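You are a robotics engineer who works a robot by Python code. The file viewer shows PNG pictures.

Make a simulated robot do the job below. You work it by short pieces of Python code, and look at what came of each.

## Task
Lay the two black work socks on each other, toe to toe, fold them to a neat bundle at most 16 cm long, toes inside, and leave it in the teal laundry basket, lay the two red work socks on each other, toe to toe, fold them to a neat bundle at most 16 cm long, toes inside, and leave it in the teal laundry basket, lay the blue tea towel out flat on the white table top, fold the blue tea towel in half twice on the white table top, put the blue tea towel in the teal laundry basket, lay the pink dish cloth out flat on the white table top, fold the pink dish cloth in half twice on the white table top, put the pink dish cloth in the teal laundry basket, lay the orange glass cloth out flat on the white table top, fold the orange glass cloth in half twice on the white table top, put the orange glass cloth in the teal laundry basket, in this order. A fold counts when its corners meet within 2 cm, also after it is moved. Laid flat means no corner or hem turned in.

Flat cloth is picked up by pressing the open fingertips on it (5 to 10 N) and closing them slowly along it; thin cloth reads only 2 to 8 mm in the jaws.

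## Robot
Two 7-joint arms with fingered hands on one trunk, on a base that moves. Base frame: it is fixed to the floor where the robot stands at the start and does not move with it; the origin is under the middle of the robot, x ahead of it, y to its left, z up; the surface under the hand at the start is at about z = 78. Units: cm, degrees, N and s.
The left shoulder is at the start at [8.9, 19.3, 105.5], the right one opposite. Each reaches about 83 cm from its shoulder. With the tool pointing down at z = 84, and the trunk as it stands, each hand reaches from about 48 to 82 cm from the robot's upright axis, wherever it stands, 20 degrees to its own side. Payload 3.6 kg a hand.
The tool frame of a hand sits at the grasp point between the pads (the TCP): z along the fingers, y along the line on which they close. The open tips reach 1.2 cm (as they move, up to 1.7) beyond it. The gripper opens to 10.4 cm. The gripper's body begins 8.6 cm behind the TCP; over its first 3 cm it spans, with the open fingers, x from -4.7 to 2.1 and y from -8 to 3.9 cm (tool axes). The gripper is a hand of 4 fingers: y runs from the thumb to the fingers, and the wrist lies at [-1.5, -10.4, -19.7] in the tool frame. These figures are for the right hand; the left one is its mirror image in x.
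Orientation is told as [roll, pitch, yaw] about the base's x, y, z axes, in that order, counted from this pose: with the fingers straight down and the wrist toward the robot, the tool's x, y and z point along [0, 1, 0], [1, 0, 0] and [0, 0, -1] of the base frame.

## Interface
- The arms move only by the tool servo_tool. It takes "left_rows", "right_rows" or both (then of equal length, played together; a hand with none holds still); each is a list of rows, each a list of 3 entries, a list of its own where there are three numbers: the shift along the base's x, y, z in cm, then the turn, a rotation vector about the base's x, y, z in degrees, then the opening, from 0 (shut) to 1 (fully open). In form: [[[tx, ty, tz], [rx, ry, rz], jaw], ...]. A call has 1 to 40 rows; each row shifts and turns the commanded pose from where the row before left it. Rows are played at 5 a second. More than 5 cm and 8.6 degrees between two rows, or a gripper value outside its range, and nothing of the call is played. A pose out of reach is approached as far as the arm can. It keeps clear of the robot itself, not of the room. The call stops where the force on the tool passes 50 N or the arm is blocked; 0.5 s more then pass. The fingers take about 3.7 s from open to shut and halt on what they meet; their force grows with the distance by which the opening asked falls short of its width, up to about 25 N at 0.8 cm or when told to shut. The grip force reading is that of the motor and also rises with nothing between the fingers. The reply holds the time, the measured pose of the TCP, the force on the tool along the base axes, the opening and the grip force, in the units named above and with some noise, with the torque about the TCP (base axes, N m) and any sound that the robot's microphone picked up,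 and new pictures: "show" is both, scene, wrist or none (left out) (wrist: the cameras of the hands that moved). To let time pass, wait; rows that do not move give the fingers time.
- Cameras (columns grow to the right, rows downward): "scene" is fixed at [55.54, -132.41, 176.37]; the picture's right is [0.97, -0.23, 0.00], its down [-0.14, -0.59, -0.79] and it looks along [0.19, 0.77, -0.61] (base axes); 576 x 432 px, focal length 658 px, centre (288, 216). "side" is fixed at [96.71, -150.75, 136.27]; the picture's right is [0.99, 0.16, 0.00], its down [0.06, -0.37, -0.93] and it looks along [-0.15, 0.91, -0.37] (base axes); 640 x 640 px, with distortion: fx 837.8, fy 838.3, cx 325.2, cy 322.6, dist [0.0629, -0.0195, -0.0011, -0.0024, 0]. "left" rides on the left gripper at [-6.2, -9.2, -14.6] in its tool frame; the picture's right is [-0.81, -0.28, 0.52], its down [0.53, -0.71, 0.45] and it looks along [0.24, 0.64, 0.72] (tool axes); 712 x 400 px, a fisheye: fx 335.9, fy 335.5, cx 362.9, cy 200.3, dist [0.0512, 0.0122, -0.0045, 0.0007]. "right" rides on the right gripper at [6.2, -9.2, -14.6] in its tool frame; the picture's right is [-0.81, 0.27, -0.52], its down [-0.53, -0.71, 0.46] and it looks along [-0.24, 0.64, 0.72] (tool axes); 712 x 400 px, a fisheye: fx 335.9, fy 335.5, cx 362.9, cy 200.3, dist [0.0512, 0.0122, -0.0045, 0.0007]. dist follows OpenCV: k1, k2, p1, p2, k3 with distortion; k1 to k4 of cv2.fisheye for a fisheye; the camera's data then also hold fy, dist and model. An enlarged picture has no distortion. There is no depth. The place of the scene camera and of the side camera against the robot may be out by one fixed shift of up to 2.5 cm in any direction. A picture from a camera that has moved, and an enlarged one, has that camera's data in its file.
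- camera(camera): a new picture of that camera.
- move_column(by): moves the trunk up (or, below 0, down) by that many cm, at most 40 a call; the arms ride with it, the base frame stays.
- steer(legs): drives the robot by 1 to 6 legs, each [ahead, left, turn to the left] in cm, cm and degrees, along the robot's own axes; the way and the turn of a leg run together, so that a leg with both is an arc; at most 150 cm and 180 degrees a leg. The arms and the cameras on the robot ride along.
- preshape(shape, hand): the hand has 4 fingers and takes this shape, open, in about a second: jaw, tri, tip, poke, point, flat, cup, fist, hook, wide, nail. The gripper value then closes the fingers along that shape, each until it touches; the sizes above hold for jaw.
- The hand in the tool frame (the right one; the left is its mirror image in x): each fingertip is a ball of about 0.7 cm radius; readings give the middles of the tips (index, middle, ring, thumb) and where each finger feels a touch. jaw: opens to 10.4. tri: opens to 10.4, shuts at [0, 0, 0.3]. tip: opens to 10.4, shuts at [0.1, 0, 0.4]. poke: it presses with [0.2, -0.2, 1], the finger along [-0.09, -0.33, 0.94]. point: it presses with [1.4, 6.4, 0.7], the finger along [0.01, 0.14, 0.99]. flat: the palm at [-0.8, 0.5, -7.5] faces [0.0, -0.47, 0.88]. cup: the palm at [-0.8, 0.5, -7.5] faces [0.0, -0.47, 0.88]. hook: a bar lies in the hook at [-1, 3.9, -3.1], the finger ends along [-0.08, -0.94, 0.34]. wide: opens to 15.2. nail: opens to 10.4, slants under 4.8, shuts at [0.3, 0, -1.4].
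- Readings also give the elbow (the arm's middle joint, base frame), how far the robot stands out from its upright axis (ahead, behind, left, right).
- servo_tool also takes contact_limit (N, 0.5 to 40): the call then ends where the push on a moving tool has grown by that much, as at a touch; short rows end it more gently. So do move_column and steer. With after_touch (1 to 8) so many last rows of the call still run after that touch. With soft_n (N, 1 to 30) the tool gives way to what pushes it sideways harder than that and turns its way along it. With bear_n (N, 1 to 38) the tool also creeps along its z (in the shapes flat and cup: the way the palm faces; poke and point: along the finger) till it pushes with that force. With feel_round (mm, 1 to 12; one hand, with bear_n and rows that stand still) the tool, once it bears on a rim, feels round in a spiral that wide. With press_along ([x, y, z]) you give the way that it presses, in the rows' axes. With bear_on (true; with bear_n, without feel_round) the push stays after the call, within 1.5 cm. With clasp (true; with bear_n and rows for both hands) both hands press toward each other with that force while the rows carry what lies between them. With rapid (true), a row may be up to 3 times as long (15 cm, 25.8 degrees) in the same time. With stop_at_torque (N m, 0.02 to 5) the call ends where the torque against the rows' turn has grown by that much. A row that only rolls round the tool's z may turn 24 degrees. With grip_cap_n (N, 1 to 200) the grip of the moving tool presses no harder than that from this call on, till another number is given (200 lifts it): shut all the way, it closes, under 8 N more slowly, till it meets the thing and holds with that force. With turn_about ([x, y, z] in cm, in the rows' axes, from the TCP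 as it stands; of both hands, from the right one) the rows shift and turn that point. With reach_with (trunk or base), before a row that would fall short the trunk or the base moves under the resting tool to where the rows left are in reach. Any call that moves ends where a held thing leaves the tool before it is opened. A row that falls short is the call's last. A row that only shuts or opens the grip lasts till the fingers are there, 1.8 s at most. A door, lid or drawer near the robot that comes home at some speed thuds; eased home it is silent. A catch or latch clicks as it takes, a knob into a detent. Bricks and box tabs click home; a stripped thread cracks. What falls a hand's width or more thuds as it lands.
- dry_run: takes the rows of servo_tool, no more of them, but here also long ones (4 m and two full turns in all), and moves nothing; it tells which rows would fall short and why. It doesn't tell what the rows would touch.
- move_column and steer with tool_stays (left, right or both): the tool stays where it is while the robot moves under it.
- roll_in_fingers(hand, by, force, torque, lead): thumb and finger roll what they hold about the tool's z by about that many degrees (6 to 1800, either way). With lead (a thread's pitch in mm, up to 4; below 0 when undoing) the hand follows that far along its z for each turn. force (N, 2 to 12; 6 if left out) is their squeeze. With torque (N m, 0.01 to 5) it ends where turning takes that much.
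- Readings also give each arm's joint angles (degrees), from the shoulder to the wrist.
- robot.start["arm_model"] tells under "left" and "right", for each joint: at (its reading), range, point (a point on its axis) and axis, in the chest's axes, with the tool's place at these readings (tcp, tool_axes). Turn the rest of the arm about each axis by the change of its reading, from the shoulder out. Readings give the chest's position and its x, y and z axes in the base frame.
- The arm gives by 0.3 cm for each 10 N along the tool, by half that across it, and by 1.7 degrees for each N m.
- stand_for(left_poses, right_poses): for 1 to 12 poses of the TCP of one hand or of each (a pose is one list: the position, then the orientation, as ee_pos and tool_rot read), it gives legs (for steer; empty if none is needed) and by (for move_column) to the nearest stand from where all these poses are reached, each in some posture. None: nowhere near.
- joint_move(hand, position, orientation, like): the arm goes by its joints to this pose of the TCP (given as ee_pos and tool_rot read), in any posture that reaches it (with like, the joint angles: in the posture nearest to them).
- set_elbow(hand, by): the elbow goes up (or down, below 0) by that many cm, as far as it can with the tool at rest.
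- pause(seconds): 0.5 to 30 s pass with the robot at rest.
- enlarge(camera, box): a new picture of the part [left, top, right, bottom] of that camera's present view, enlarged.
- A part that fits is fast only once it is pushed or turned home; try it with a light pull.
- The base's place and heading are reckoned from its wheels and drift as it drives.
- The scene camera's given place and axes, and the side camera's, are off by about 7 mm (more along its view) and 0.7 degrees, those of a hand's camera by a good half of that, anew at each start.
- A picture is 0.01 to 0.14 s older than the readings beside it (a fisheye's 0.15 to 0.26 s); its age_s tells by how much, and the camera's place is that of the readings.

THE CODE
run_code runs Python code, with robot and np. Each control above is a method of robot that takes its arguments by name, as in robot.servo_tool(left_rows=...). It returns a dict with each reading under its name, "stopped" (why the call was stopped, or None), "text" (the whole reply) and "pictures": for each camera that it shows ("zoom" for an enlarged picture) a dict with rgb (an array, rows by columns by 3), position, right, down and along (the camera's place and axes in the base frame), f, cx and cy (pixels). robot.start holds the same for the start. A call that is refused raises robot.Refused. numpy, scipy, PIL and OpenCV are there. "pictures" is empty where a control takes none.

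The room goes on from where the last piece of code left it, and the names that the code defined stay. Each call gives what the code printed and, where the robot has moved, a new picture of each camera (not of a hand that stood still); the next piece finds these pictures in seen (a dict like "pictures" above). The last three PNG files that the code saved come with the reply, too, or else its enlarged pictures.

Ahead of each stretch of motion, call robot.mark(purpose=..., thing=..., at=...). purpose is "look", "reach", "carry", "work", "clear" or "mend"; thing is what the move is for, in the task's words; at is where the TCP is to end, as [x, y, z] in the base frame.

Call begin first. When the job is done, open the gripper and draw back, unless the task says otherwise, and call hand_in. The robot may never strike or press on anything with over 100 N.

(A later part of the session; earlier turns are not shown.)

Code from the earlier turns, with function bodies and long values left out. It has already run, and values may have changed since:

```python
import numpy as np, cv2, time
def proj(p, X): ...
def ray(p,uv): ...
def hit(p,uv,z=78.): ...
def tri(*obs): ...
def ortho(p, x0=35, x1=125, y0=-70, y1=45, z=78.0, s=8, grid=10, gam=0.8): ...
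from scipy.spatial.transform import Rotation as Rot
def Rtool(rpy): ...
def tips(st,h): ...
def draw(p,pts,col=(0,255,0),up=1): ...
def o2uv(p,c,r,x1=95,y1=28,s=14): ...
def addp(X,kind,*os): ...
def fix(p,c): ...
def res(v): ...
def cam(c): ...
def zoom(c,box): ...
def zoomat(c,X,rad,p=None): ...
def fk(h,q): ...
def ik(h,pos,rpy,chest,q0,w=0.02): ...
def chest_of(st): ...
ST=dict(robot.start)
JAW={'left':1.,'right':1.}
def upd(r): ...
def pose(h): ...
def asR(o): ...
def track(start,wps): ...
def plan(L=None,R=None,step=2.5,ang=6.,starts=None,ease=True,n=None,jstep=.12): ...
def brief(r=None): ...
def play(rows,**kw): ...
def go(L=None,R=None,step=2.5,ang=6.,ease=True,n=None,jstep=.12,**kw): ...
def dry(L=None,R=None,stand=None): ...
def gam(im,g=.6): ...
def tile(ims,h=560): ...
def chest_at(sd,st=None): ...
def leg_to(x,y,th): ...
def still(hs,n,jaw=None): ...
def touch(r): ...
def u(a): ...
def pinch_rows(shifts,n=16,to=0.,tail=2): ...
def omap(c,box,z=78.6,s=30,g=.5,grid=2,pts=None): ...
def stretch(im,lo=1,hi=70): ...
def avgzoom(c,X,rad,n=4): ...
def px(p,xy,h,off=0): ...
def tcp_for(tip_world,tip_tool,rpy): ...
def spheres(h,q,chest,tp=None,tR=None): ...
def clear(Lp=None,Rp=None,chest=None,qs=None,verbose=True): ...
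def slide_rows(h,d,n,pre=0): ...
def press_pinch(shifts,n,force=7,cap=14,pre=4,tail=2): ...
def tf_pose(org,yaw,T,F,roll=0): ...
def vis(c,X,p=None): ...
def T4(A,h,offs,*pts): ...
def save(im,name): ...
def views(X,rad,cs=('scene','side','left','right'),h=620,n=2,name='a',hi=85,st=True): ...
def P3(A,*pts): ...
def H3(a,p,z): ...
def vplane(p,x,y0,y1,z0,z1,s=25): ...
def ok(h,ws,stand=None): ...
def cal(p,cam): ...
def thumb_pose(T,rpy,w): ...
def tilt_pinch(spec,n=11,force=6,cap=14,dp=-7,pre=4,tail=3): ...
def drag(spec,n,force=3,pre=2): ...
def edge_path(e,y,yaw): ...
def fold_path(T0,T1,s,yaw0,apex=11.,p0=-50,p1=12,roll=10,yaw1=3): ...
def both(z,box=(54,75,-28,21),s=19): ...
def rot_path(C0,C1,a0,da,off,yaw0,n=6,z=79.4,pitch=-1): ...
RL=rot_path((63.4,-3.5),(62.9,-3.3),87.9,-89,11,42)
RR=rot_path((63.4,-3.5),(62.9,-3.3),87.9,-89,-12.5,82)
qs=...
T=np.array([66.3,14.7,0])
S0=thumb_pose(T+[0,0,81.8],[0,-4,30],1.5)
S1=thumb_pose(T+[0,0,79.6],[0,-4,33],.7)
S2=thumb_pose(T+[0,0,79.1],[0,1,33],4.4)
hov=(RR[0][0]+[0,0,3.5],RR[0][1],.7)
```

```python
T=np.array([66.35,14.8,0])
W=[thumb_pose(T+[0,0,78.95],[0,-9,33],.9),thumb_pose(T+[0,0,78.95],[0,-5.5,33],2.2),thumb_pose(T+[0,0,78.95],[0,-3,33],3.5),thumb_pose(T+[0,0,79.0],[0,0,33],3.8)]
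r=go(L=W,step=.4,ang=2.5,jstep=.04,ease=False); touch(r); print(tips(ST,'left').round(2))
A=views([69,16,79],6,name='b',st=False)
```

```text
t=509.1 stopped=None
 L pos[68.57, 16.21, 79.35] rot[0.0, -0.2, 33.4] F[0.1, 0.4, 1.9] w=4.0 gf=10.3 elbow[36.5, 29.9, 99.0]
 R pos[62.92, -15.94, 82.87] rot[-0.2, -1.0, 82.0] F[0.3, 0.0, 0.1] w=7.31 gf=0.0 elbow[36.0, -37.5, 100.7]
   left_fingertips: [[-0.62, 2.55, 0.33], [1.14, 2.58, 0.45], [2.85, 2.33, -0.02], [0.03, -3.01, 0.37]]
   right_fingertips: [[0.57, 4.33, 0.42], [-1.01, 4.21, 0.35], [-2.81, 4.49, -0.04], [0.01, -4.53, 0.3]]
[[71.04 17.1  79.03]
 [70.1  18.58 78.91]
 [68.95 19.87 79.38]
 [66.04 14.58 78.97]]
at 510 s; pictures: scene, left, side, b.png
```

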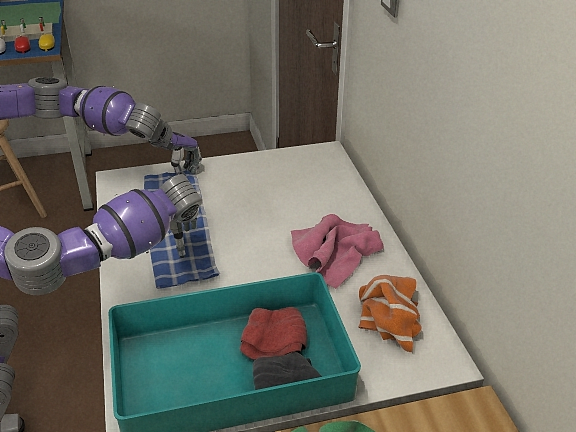

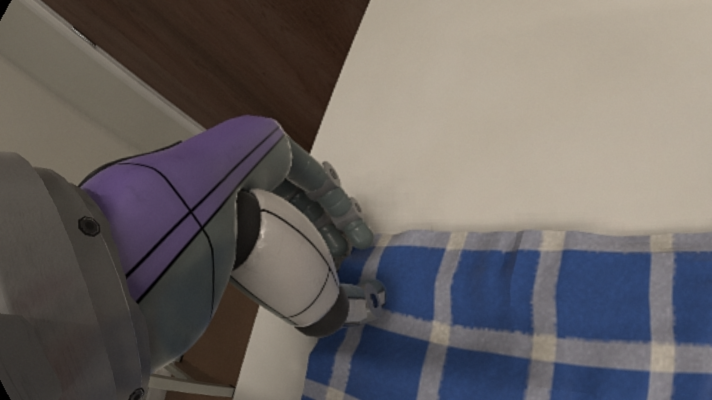

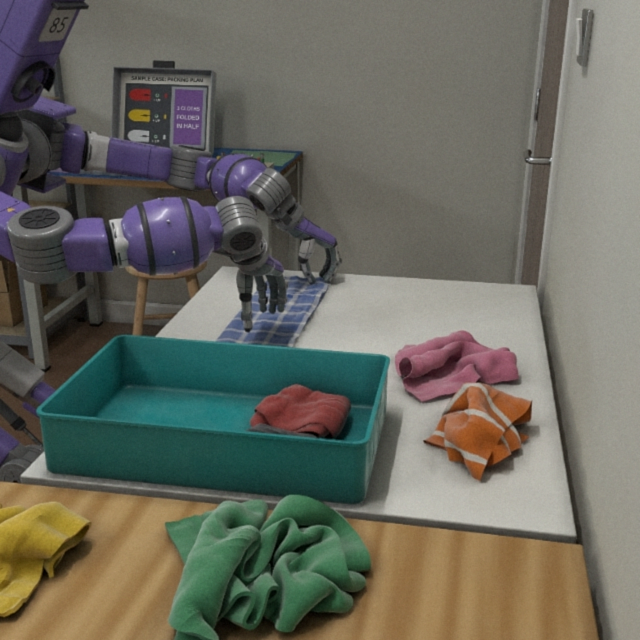

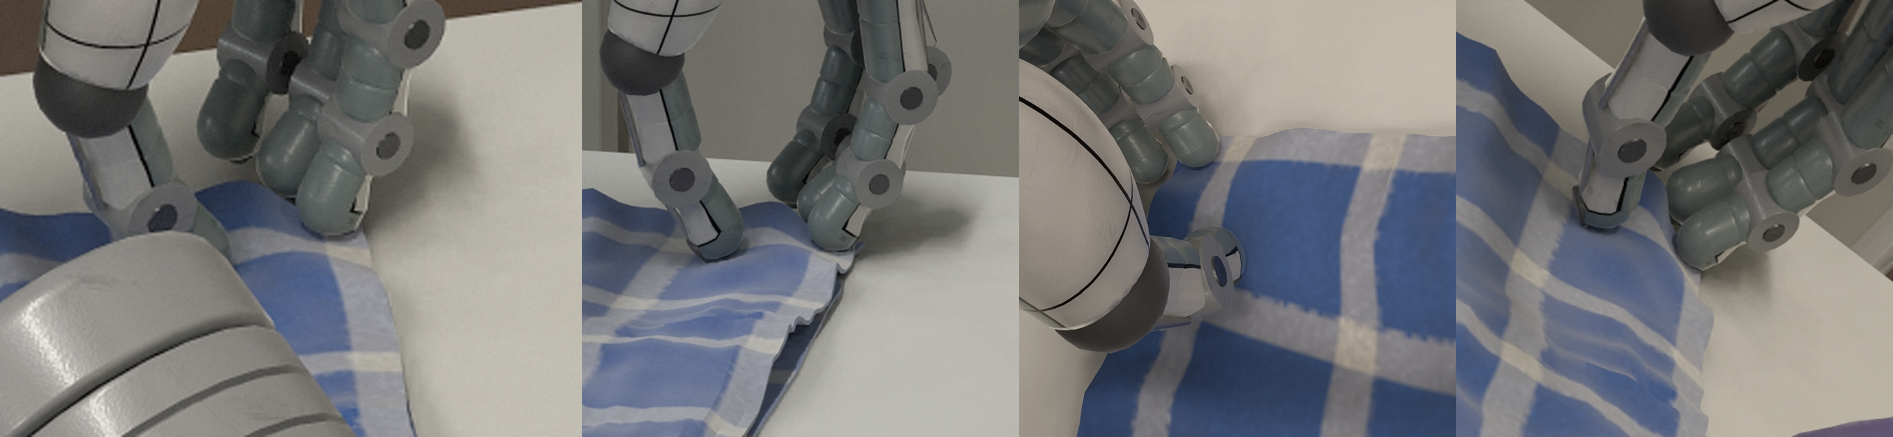

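```python
p=np.array(ST['left_ee_pos'])
robot.mark(purpose='reach',thing='blue tea towel',at=[float(x) for x in RL[0][0]])
r=go(L=[(p+[0,0,1.6],None,.42),(RL[0][0]+[0,0,3.5],RL[0][1],.7)],step=1.5)
A=views([69,16,79],6,name='b',st=False)
```

```text
t=511.9 stopped=None
 L pos[63.82, 7.54, 82.78] rot[-0.2, -0.8, 41.7] F[-0.2, 0.1, -0.3] w=7.22 gf=0.1 elbow[38.5, 25.3, 99.6]
 R pos[62.93, -15.94, 82.86] rot[-0.2, -1.0, 82.0] F[0.2, -0.1, 0.2] w=7.31 gf=0.1 elbow[36.0, -37.5, 100.7]
at 512 s; pictures: scene, left, side, b.png
```

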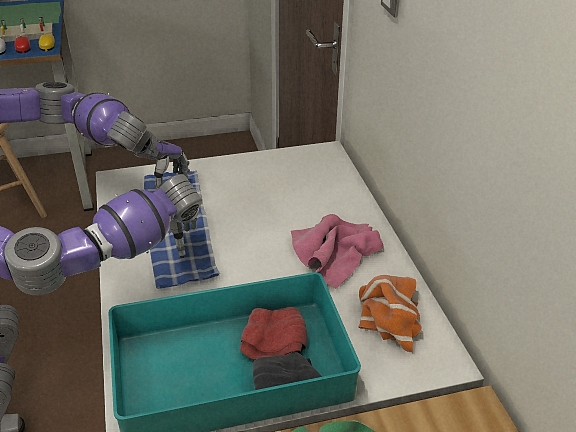

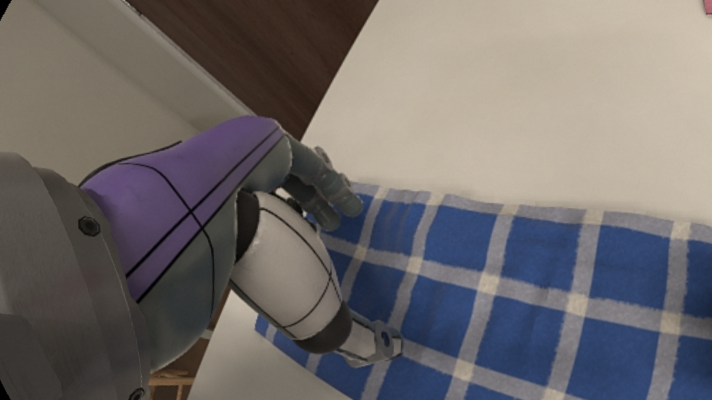

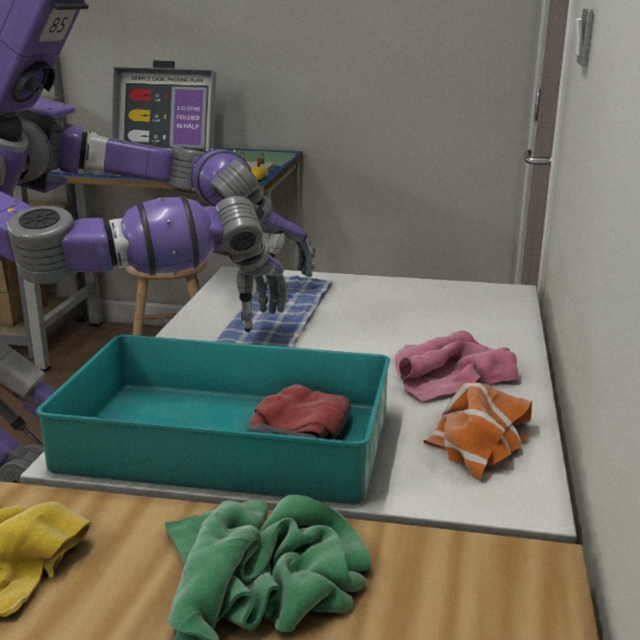

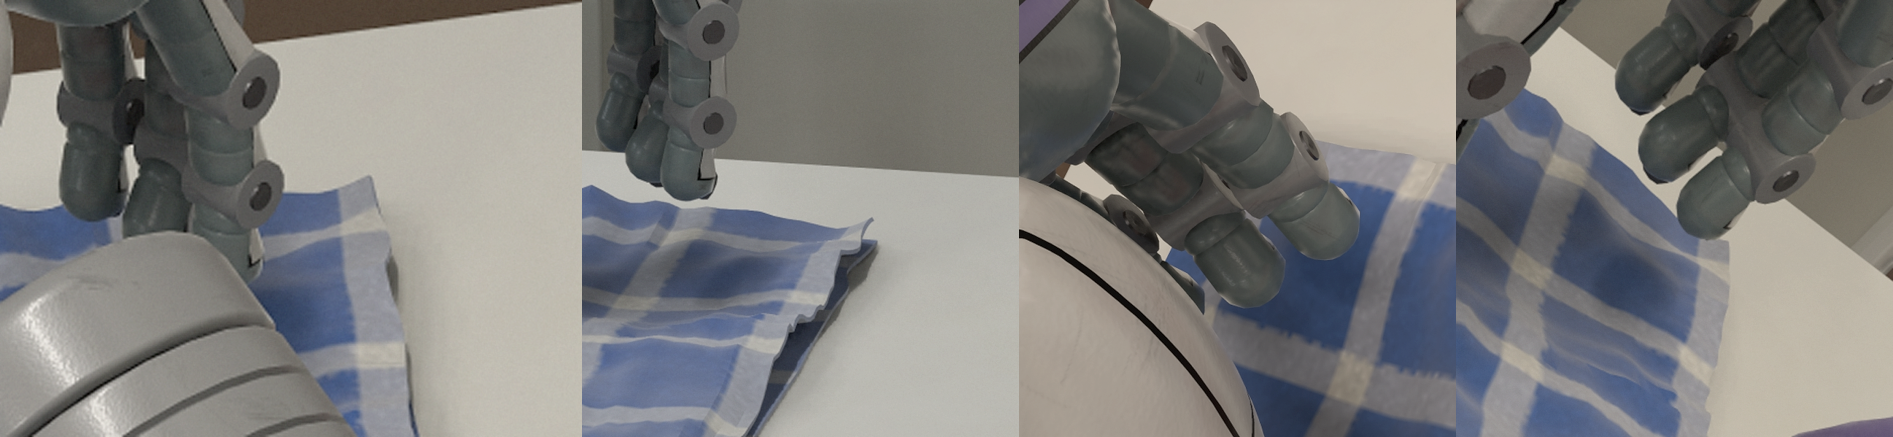

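```python
robot.mark(purpose='work',thing='blue tea towel',at=[float(x) for x in RR[-1][0]])
r=go(L=[(RL[0][0]+[0,0,.05],None,None)],R=[(RR[0][0]+[0,0,.05],None,None)],step=1.2)
r=play(still(['left','right'],3),bear_n=3); brief()
def flat(ws,h): 
    z=ST[h+'_ee_pos'][2]; return [(np.r_[w[0][:2],z],w[1],None) for w in ws]
r=go(L=flat(RL[1:4],'left'),R=flat(RR[1:4],'right'),step=1.,ang=4,bear_n=3); touch(r)
```

```text
t=513.3 stopped=None
 L pos[63.85, 7.51, 79.43] rot[-0.1, -0.7, 41.7] F[-0.2, 0.1, 0.1] w=7.22 gf=0.0 elbow[38.2, 25.2, 98.3]
 R pos[62.98, -16.01, 79.45] rot[-0.2, -1.0, 82.0] F[0.2, -0.4, 0.7] w=7.31 gf=0.1 elbow[35.8, -37.2, 99.4]
t=514.3 stopped=None
 L pos[63.84, 7.52, 79.27] rot[-0.2, -0.7, 41.8] F[0.1, 0.5, 3.6] w=7.22 gf=0.1 elbow[38.2, 25.2, 98.2]
 R pos[62.96, -15.98, 79.37] rot[-0.3, -0.9, 82.0] F[0.1, 0.1, 3.4] w=7.31 gf=0.0 elbow[35.9, -37.2, 99.4]
t=517.4 stopped=None
 L pos[71.04, 4.12, 79.34] rot[0.2, -1.0, -2.7] F[-0.6, 0.4, 1.9] w=4.63 gf=0.8 elbow[38.5, 25.0, 98.9]
 R pos[53.94, -12.0, 79.41] rot[0.3, -1.0, 37.3] F[-0.2, -0.8, 4.3] w=6.68 gf=0.1 elbow[30.6, -44.1, 99.1]
   left_fingertips: [[-0.57, 2.88, 0.36], [1.09, 2.9, 0.26], [2.79, 2.51, 0.22], [0.0, -3.21, 0.31]]
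   right_fingertips: [[0.62, 3.71, 0.38], [-1.05, 4.1, 0.39], [-2.76, 3.94, -0.05], [0.0, -3.99, 0.38]]
at 518 s; pictures: scene, right, left, side
```

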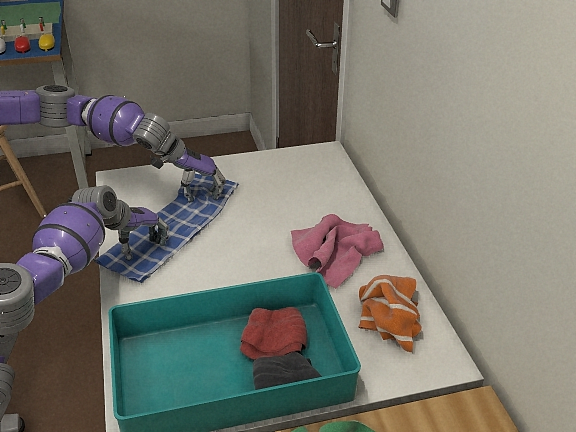

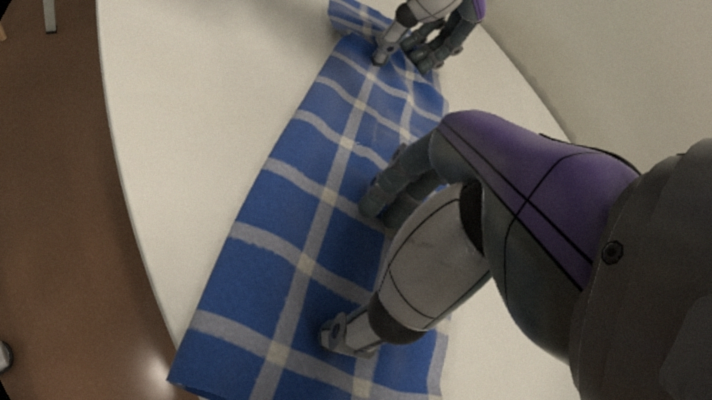

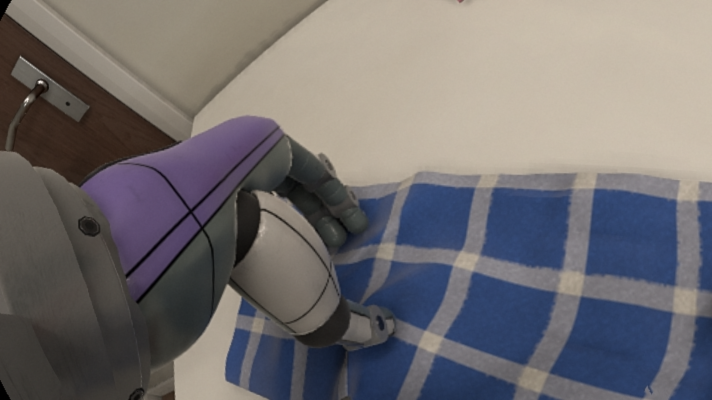

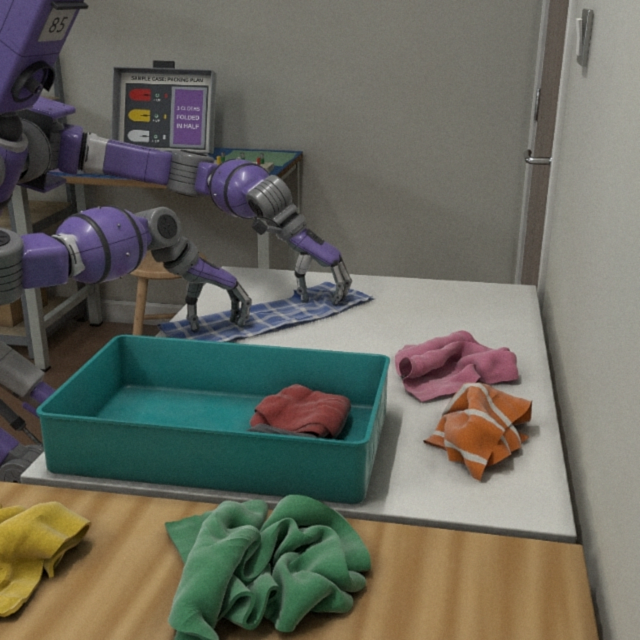

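```python
print(JAW); print(r['text'])
A=views([72,5,79],13,name='b',st=False,cs=('scene','side','right'))
save(omap('scene',(38,88,-30,22),z=78.4,s=16,g=.8,grid=5),'a')
```

```text
{'left': 0.7, 'right': 0.7}
time_s: 517.4
left_ee_pos: [71.04, 4.12, 79.34]
left_tool_rot: [0.2, -1.0, -2.7]
left_ft_force: [-0.6, 0.4, 1.9]
left_ft_torque: [-0.01, 0.05, -0.02]
left_grip_width: 4.63
left_finger_force: 0.8
left_shape: jaw
left_fingertips: [[-0.57, 2.88, 0.36], [1.09, 2.9, 0.26], [2.79, 2.51, 0.22], [0.0, -3.21, 0.31]]
left_joint angles: [110.5, 22.2, -77.8, 69.7, 47.1, -65.0, 49.6]
left_elbow: [38.5, 25.0, 98.9]
right_ee_pos: [53.94, -12.0, 79.41]
right_tool_rot: [0.3, -1.0, 37.3]
right_ft_force: [-0.2, -0.8, 4.3]
right_ft_torque: [-0.1, 0.25, 0.03]
right_grip_width: 6.68
right_finger_force: 0.1
right_shape: jaw
right_fingertips: [[0.62, 3.71, 0.38], [-1.05, 4.1, 0.39], [-2.76, 3.94, -0.05], [0.0, -3.99, 0.38]]
right_joint angles: [106.9, 48.5, -80.4, 112.7, 59.4, -56.9, 30.8]
right_elbow: [30.6, -44.1, 99.1]
left joints allow a turn about the tool's z of: [70.0, -60.0]
right joints allow a turn about the tool's z of: [140.0, -170.0]
trunk travel left (down, up): [-28.5, 25.1]
robot x, y, heading: [0.31, -3.11, -0.2]
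stands out: [77.0, 29.0, 36.0, 47.0]
chest position: [7.38, -3.21, 106.89]
chest axes: [[0.82, -0.0063, -0.5723], [0.0077, 1.0, 0.0001], [0.5722, -0.0045, 0.8201]]
at 518 s; pictures: b.png, a.png
```

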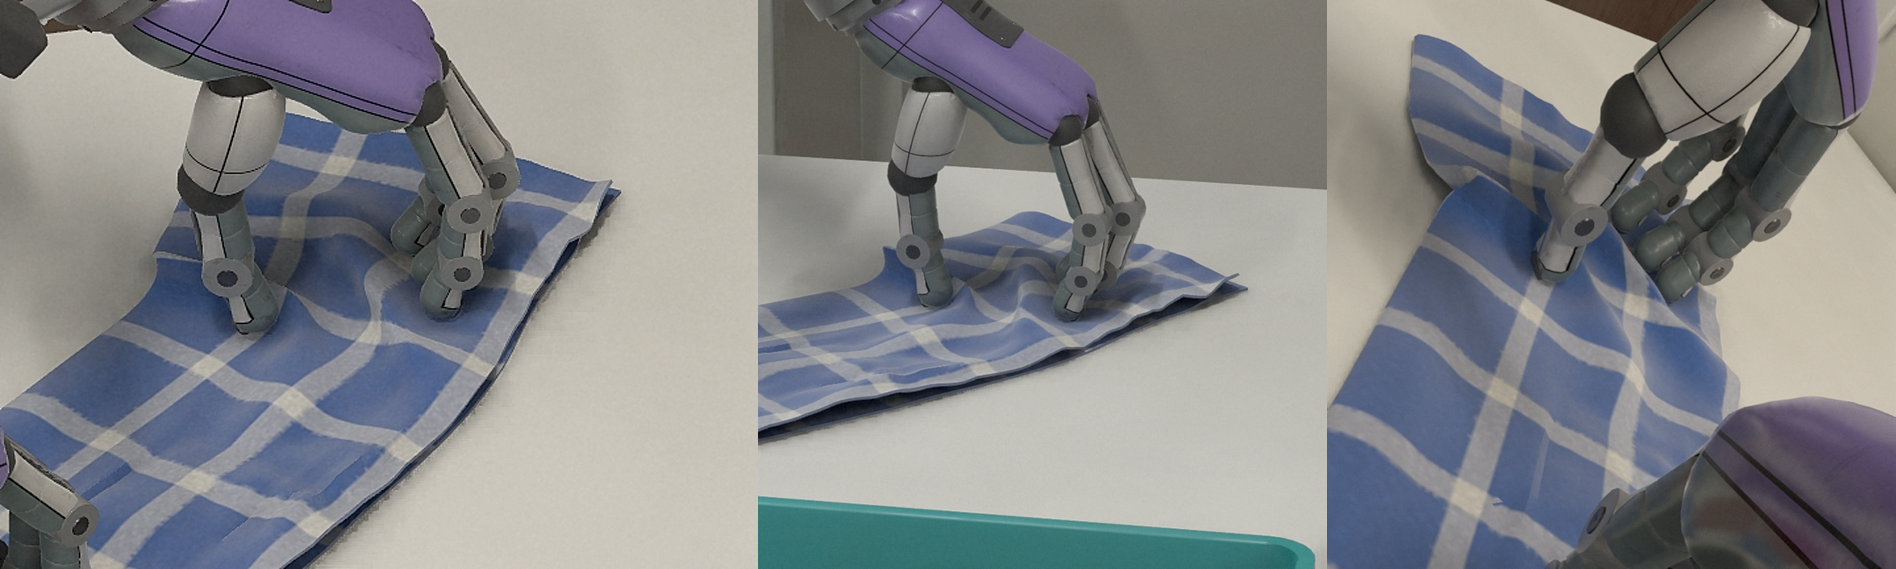

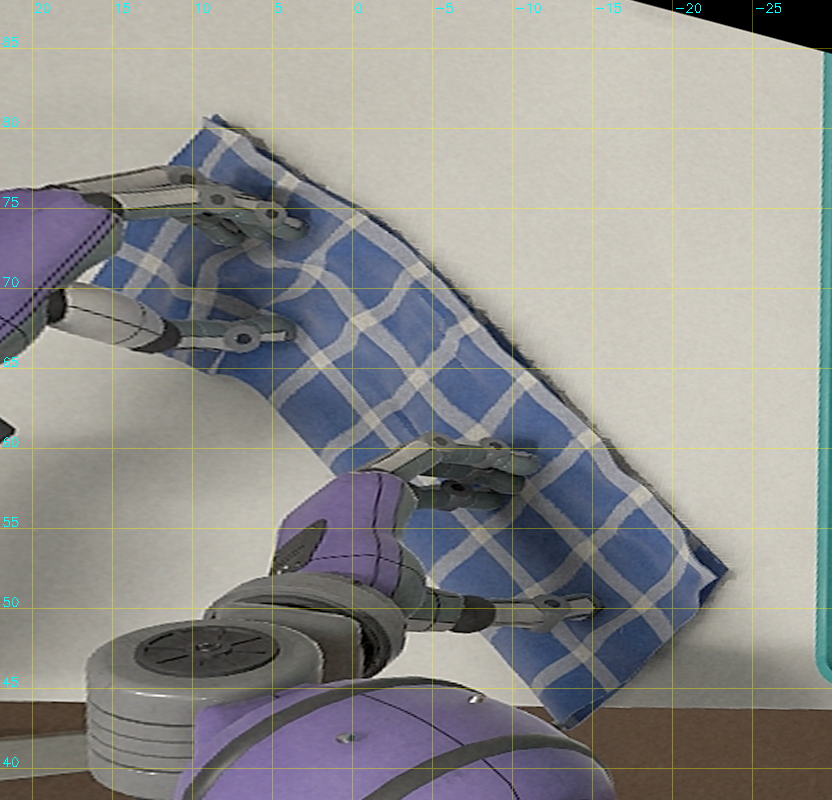

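```python
L2=flat(RL[4:],'left'); R2=flat(RR[4:],'right')
L2=[(w[0],[0,-1,w[1][2]-d],j) for w,d,j in zip(L2,(2,4,6),(.74,.76,.76))]
print(ok('left',L2)[0],ok('right',R2)[0])
r=go(L=L2,R=R2,step=.7,ang=3.2,bear_n=2); touch(r)
save(omap('scene',(36,90,-25,20),z=78.4,s=16,g=.8,grid=5),'a')
A=views([76,-2,79],13,name='b',st=False,cs=('scene','side','right'))
```

```text
True True
t=521.8 stopped=None
 L pos[73.81, -3.2, 79.29] rot[0.1, -0.9, -51.3] F[-0.3, 1.4, 4.1] w=7.96 gf=5.9 elbow[40.0, 11.5, 101.8]
 R pos[50.51, -3.32, 79.33] rot[0.1, -0.9, -5.7] F[0.4, -1.0, 3.8] w=7.2 gf=0.0 elbow[36.6, -32.3, 94.7]
   left_fingertips: [[-0.57, 4.46, 0.44], [1.16, 4.68, 0.39], [2.73, 4.51, 0.08], [-0.01, -4.78, 0.32]]
   right_fingertips: [[0.53, 4.32, 0.38], [-1.16, 4.41, 0.41], [-2.83, 4.32, -0.04], [0.08, -4.48, 0.31]]
at 522 s; pictures: scene, right, left, side, a.png, b.png
```

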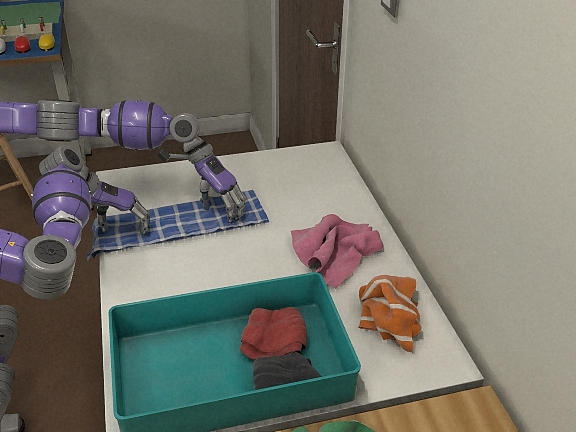

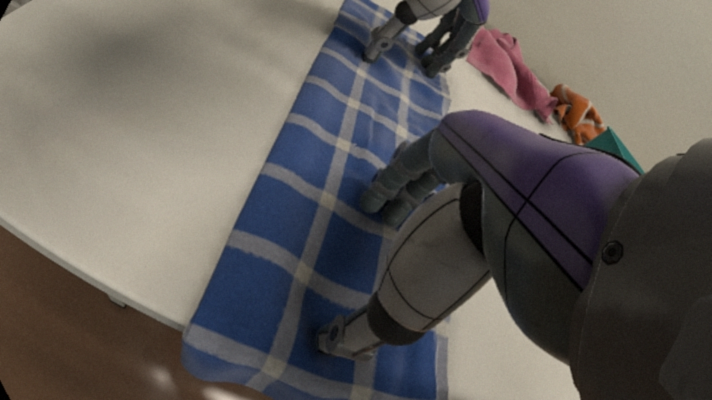

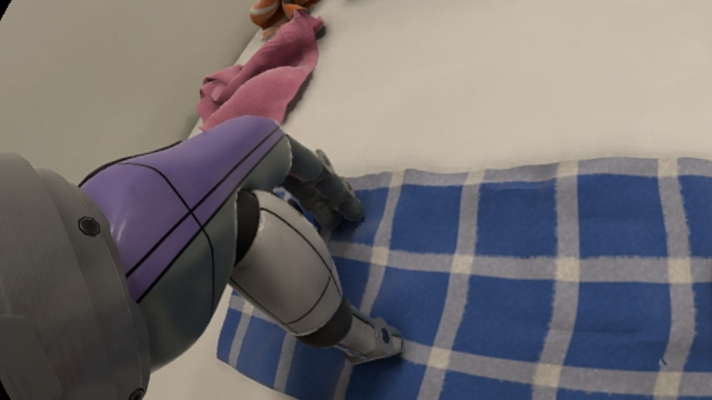

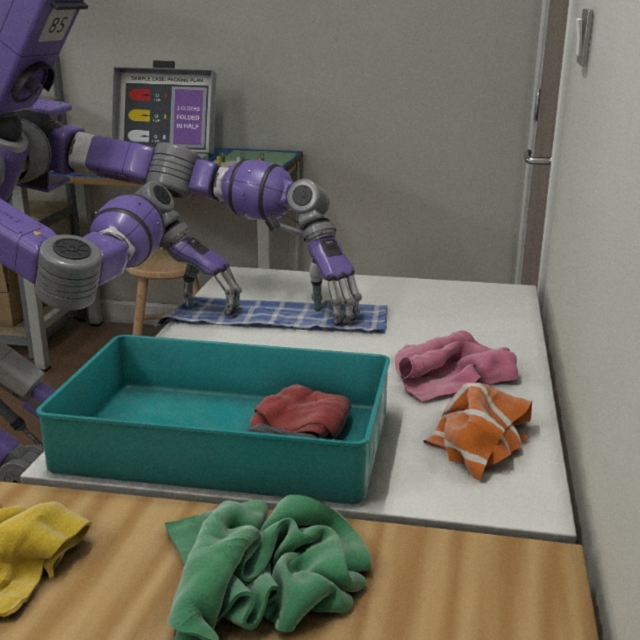

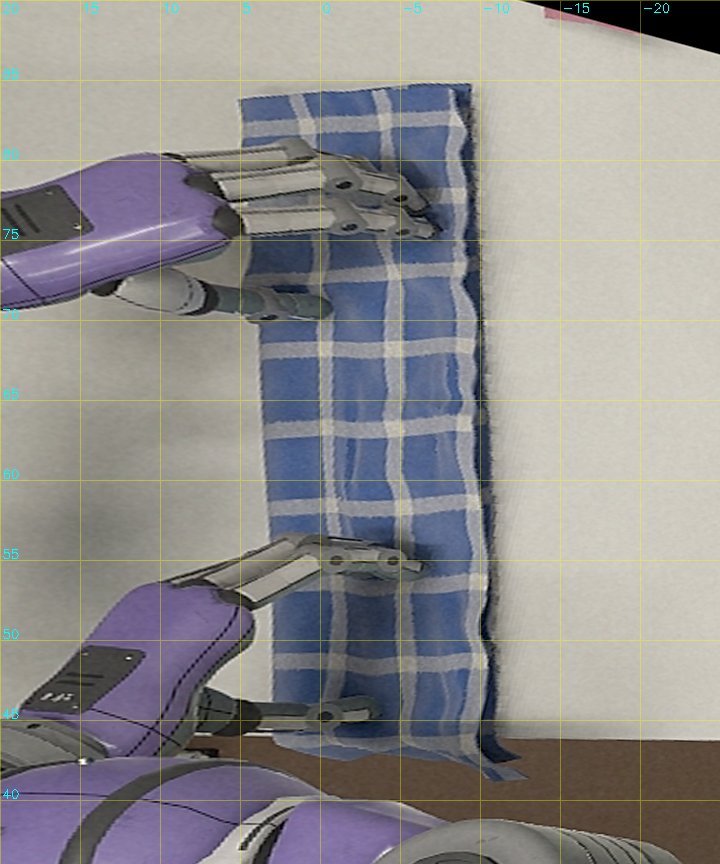

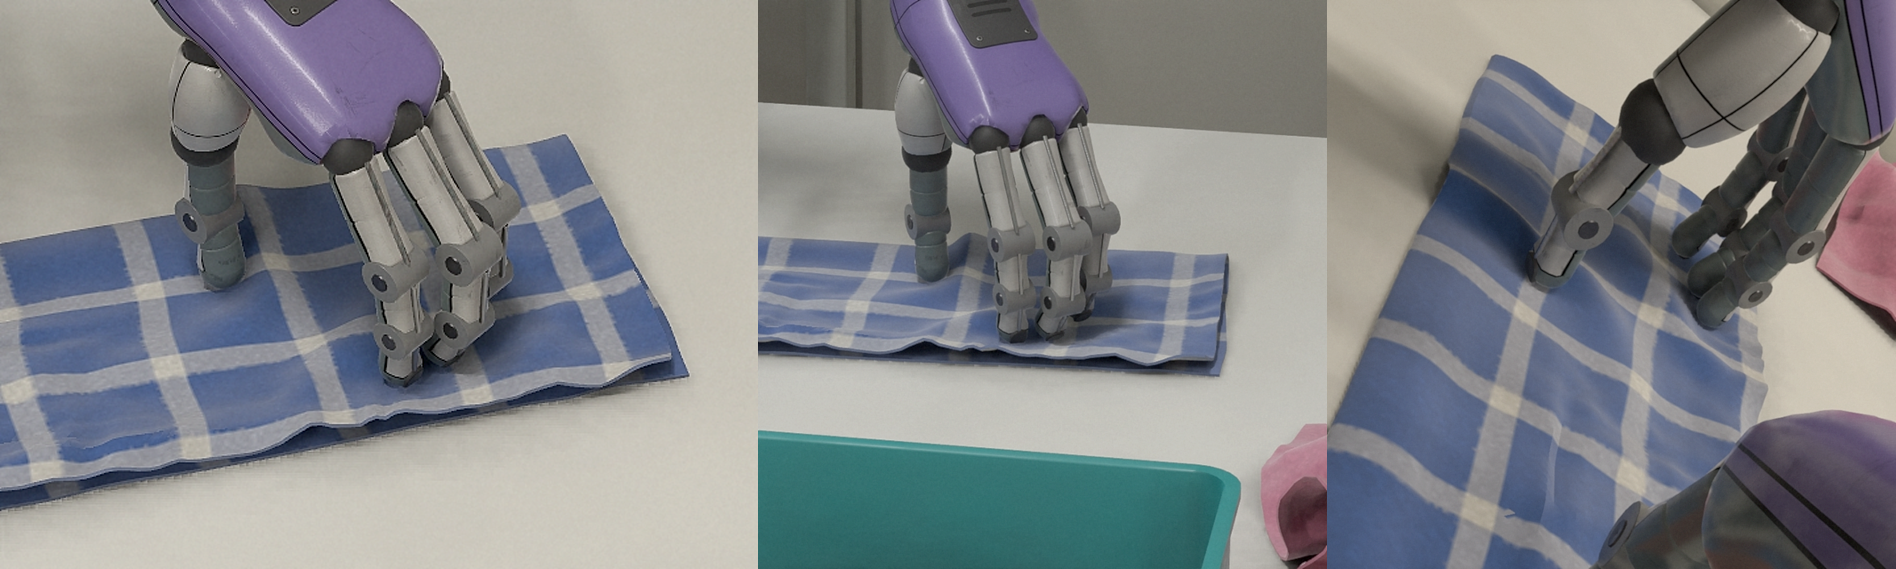

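```python
A=views([43,-4,77.5],9,name='b',st=False,cs=('scene','side','right'))
print([a['off'] for a in A],A[0]['h'])
def oriR(g,yaw=30,p0=-50):
    return Rot.from_euler('y',-0,degrees=True).as_matrix()
print(np.round(Rtool([0,20,0]),2), np.round(Rtool([20,0,0]),2))
for z in (86,92,98,104,110):
    line=[]
    for p in (-45,-30,-15,0):
        xs=[x for x in (42,45,48,51,54) if ok('right',[((60,-9,z),[0,p,30]),((x,-9,z),[0,p,30])])[0]]
        line.append((p,min(xs) if xs else None))
    print(z,line)
```

```text
[np.int64(0), np.int64(826)] 620
[[ 0.    0.94 -0.34]
 [ 1.    0.    0.  ]
 [ 0.   -0.34 -0.94]] [[ 0.    1.    0.  ]
 [ 0.94  0.    0.34]
 [ 0.34  0.   -0.94]]
86 [(-45, 48), (-30, 48), (-15, 45), (0, 42)]
92 [(-45, 51), (-30, 51), (-15, 45), (0, 42)]
98 [(-45, 51), (-30, 51), (-15, 45), (0, 42)]
104 [(-45, 51), (-30, 48), (-15, 42), (0, 42)]
110 [(-45, 51), (-30, 45), (-15, 42), (0, 42)]
at 522 s; pictures: scene, side, b.png
```

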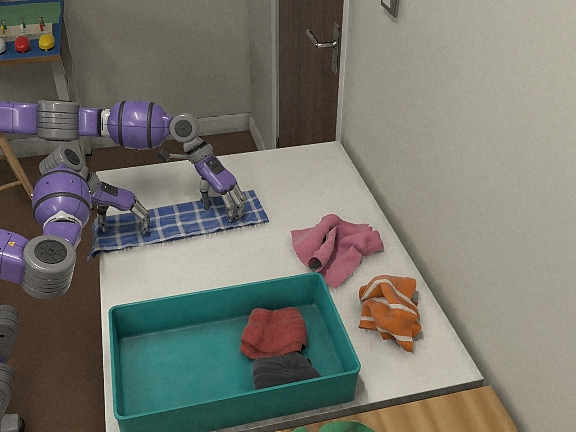

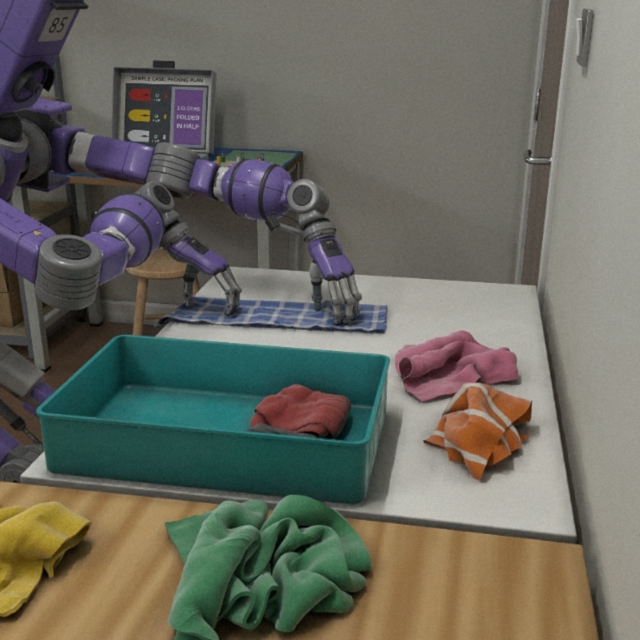

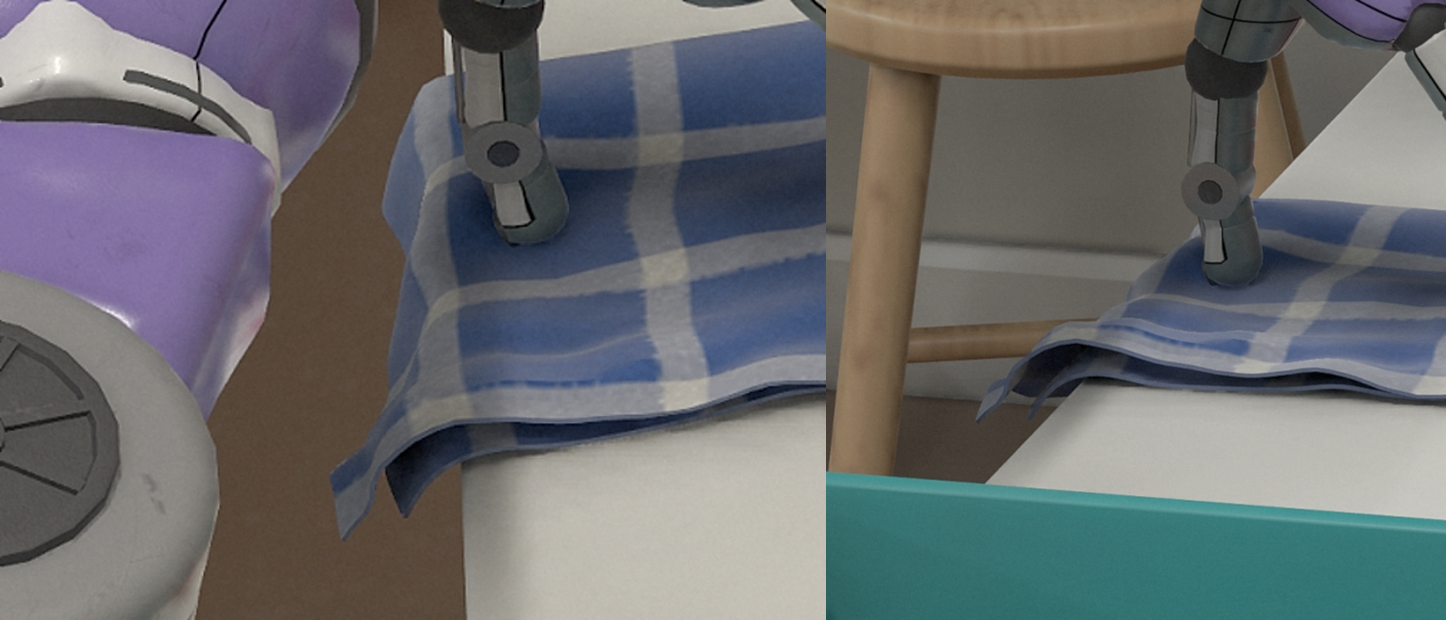

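```python
print('bottom',P3(A,(405,517),(1030,418)),'top',P3(A,(345,540),(978,421)))
print('crease edge',H3(A[0],(445,75),78.5),H3(A[0],(655,42),78.5),'open edge',H3(A[0],(470,458),78.15))
def edge_path(e,y,yaw,zl=74.6):
    S=[(-4.4,78.6,-42,5.0,4),(-3.9,zl,-52,5.6,0),(-.9,zl,-52,5.6,0),(-1.0,76.0,-52,5.0,0),(-1.0,77.4,-52,3.8,0),(-1.05,78.9,-48,0,0)]
    return [thumb_pose((e+a,y,z),[0,p,yaw+np.sign(yaw)*dy],w) for a,z,p,w,dy in S]
EL=edge_path(43.95,.7,-31); ER=edge_path(43.85,-8.4,31)
pl=np.array(ST['left_ee_pos']); pr=np.array(ST['right_ee_pos'])
WL=[(pl+[0,0,2.],None,None),((65,2,84.5),[0,-8,-45],.65),((50,3,84.),[0,-28,-38],.52)]+EL[:5]
WR=[(pr+[0,0,2.],None,None),((47.5,-6,83),[0,-12,12],.62),((44,-8,82.3),[0,-28,28],.52)]+ER[:5]
print(dry(WL,WR)[:300])
def clear_path(WL,WR):
    qs=None
    for a,b in zip(WL,WR):
        d,Q=clear((a[0],a[1] if a[1] is not None else ST['left_tool_rot']),(b[0],b[1] if b[1] is not None else ST['right_tool_rot']),qs=qs,verbose=False); qs={h:Q[h][0] for h in Q}; print(d,end=' ')
    print()
clear_path(WL,WR)
```

```text
bottom (array([ 42.42, -10.81,  76.96]), [0.0, 0.0]) top (array([ 41.15, -11.29,  76.99]), [0.01, 0.01])
crease edge [43.97  2.88 78.5 ] [48.72  2.94 78.5 ] open edge [ 44.   -10.63  78.15]
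left hand would fall short: row 4 (row 4: joint 4 at its end (1 is at the shoulder); short by 2.2 cm and 3.0 degrees; another posture of the arm reaches the last pose; with reach_with the robot looks for a place from which the rows are in reach)
right hand would fall short: row 3, 4, 5 (row 3: joint
(1.0, 'elbow', 'cam') (9.3, 'cam', 'knuckle') (5.1, 'fingers', 'fingers') (0.6, 'fingers', 'fingers') (2.1, 'fingers', 'fingers') (2.2, 'fingers', 'fingers') (2.9, 'fingers', 'fingers') (2.9, 'fingers', 'fingers')
at 522 s; pictures: scene, side
```

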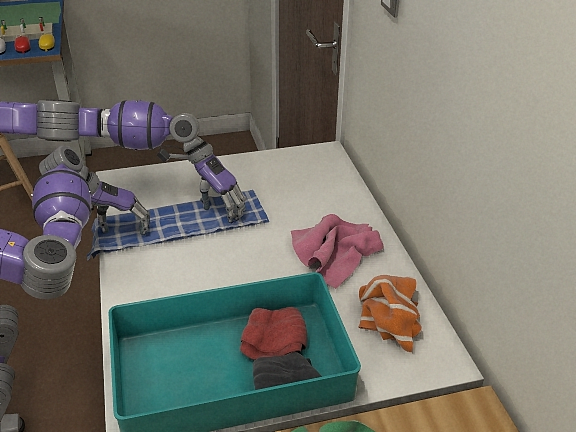

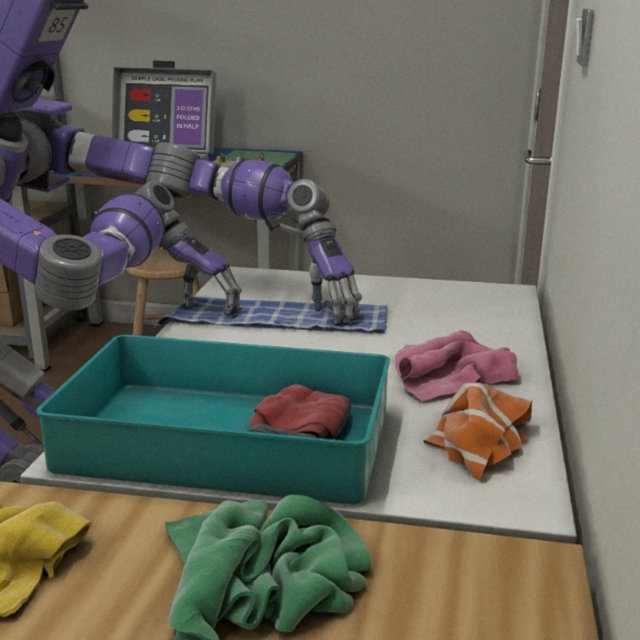

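```python
print(dry(WL,WR))
for st in (None,(-1.5,-3.1,-.2),(-3,-3.1,-.2)):
  for yw in (15,22,31,40,50):
    E=edge_path(43.85,-8.4,yw); a=ok('right',[((55,-8,83),[0,-25,yw])]+E,stand=st)
    E=edge_path(43.95,.7,-yw); b=ok('left',[((55,3,83),[0,-25,-yw])]+E,stand=st)
    print(st,yw,a[0],b[0],'' if a[0] else a[1][27:130],'|','' if b[0] else b[1][26:130])
```

```text
left hand would fall short: row 4 (row 4: joint 4 at its end (1 is at the shoulder); short by 2.2 cm and 3.0 degrees; another posture of the arm reaches the last pose; with reach_with the robot looks for a place from which the rows are in reach)
right hand would fall short: row 3, 4, 5 (row 3: joint 4 at its end (1 is at the shoulder); short by 1.7 cm and 9.0 degrees; another posture of the arm reaches the last pose; with reach_with the robot looks for a place from which the rows are in reach)
left fingertips at the last pose, as now bent (base frame): [[46.4, -2.0, 82.4], [47.5, -0.7, 82.9], [47.9, 1.1, 82.7], [42.3, 1.2, 75.9]]
right fingertips at the last pose, as now bent (base frame): [[46.3, -5.6, 82.7], [47.2, -7.1, 82.8], [47.8, -8.7, 83.1], [42.0, -9.0, 75.9]]
None 15 False False : row 2 (row 2: joint 4 at its end (1 is at the shoulder); short by 4.0 cm and 5.0 degrees; another pos | : row 1, 2, 3, 4, 5, 6, 7 (row 1: the arm would meet the other arm; short by 2.5 cm and 5.0 degrees; ano
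None 22 False False : row 2 (row 2: joint 4 at its end (1 is at the shoulder); short by 3.5 cm and 4.0 degrees; another pos | : row 2 (row 2: joint 4 at its end (1 is at the shoulder); short by 3.4 cm and 4.0 degrees; another post
None 31 False False : row 2 (row 2: joint 4 at its end (1 is at the shoulder); short by 1.7 cm and 2.0 degrees; another pos | : row 2 (row 2: joint 4 at its end (1 is at the shoulder); short by 1.3 cm and 1.0 degrees; another post
None 40 True True  | 
None 50 True True  | 
(-1.5, -3.1, -0.2) 15 False False : row 2 (row 2: joint 4 at its end (1 is at the shoulder); short by 1.2 cm and 1.0 degrees; another pos | : row 1, 2, 3, 4, 5, 6, 7 (row 1: the arm would meet the other arm; short by 1.3 cm and 3.0 degrees; ano
(-1.5, -3.1, -0.2) 22 False True : row 2 (row 2: joint 4 at its end (1 is at the shoulder); short by 0.5 cm and 0.0 degrees; another pos | 
(-1.5, -3.1, -0.2) 31 True True  | 
(-1.5, -3.1, -0.2) 40 True True  | 
(-1.5, -3.1, -0.2) 50 True True  | 
(-3, -3.1, -0.2) 15 True False  | : row 2, 3, 4, 5, 6, 7 (row 2: the arm would meet the other arm; short by 14.0 cm and 18.0 degrees; anot
(-3, -3.1, -0.2) 22 True True  | 
(-3, -3.1, -0.2) 31 True True  | 
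(-3, -3.1, -0.2) 40 True True  | 
(-3, -3.1, -0.2) 50 True True  |
at 522 s; pictures: scene, side
```

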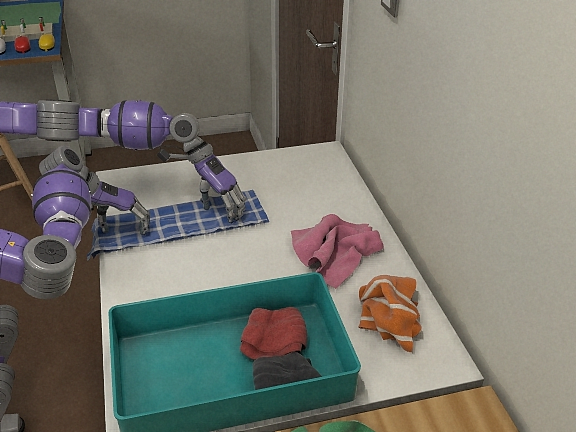

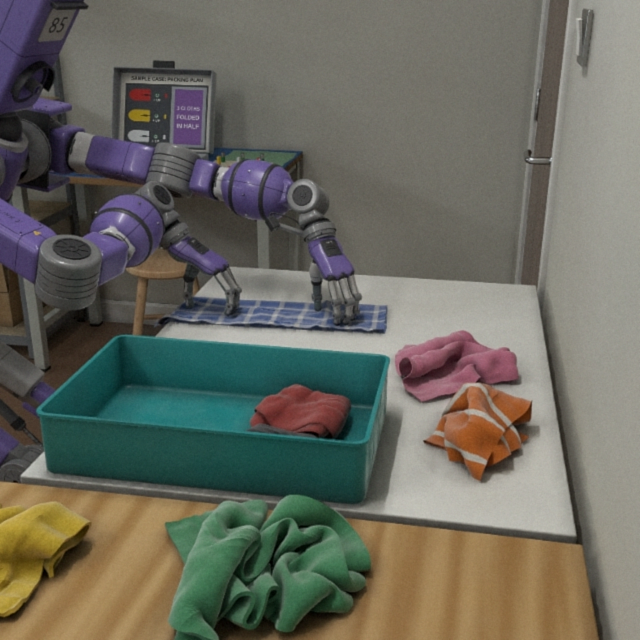

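```python
def edge_path(e,y,yaw,zl=74.9,out=4.1):
    s=np.sign(yaw)
    S=[(-out,1.5,78.2,-43,4.6,11),(-out+.2,.6,zl,-52,5.2,3),(-.95,0,zl,-52,5.2,0),(-1.0,0,76.2,-52,4.8,0),(-1.0,0,77.5,-52,3.6,0),(-1.05,0,78.9,-48,0,0)]
    return [thumb_pose((e+a,y-s*b,z),[0,p,yaw+s*dy],w) for a,b,z,p,w,dy in S]
EL=edge_path(43.95,.7,-31); ER=edge_path(43.85,-8.5,31)
WL=[(pl+[0,0,2.],None,None),((64,2,84),[0,-8,-46],.62),((49,3.5,83.),[0,-25,-44],.5)]+EL[:5]
WR=[(pr+[0,0,2.],None,None),((48,-8,82.5),[0,-10,18],.6),((44.5,-9.5,82.),[0,-25,38],.5)]+ER[:5]
print(dry(WL,WR)[:400]); clear_path(WL,WR)
```

```text
every row is in reach
left fingertips at the last pose, as now bent (base frame): [[46.4, -2.0, 82.4], [47.5, -0.7, 82.9], [47.8, 1.1, 82.7], [42.3, 1.2, 75.9]]
right fingertips at the last pose, as now bent (base frame): [[46.3, -5.8, 82.8], [47.2, -7.2, 82.8], [47.8, -8.8, 83.1], [41.9, -9.1, 76.0]]
(1.0, 'elbow', 'cam') (10.3, 'cam', 'knuckle') (5.5, 'fingers', 'fingers') (3.3, 'fingers', 'fingers') (3.5, 'fingers', 'fingers') (2.6, 'fingers', 'fingers') (2.7, 'fingers', 'fingers') (3.0, 'fingers', 'fingers')
at 522 s; pictures: scene, side
```

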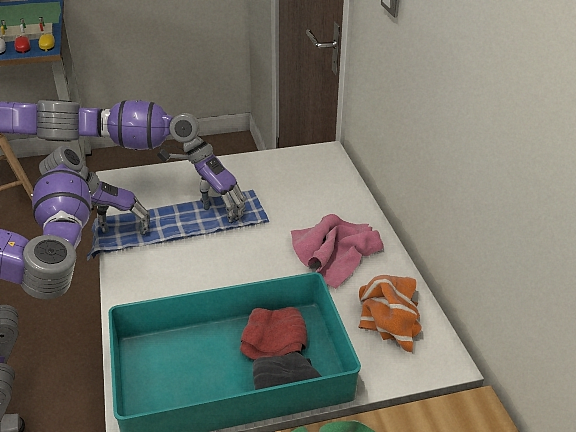

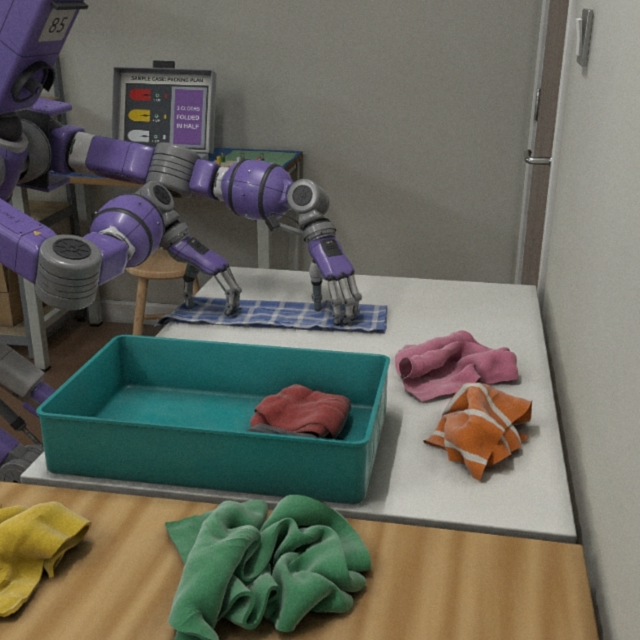

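```python
robot.mark(purpose='reach',thing='blue tea towel',at=[float(x) for x in ER[-1][0]])
r=go(L=WL[:5],R=WR[:5],step=2.2,ang=6); touch(r)
A=views([42.5,-4,77],9,name='b',st=False)
print([a['off'] for a in A],A[0]['h'])
```

```text
t=526.0 stopped=None
 L pos[44.72, 2.48, 82.1] rot[0.2, -33.5, -43.3] F[0.0, 0.1, -0.1] w=4.99 gf=0.1 elbow[18.1, 42.6, 91.7]
 R pos[43.48, -9.36, 81.55] rot[0.1, -31.1, 39.3] F[-0.8, -1.3, 1.0] w=4.99 gf=0.2 elbow[20.5, -50.0, 96.1]
   left_fingertips: [[-0.59, 3.2, 0.44], [1.08, 3.15, 0.35], [2.83, 3.19, -0.03], [-0.05, -3.18, 0.27]]
   right_fingertips: [[0.58, 3.14, 0.36], [-1.14, 3.21, 0.42], [-2.77, 3.2, 0.0], [0.08, -3.29, 0.2]]
[np.int64(0), np.int64(582), np.int64(1019), np.int64(1456)] 437
at 526 s; pictures: scene, right, left, side, b.png
```

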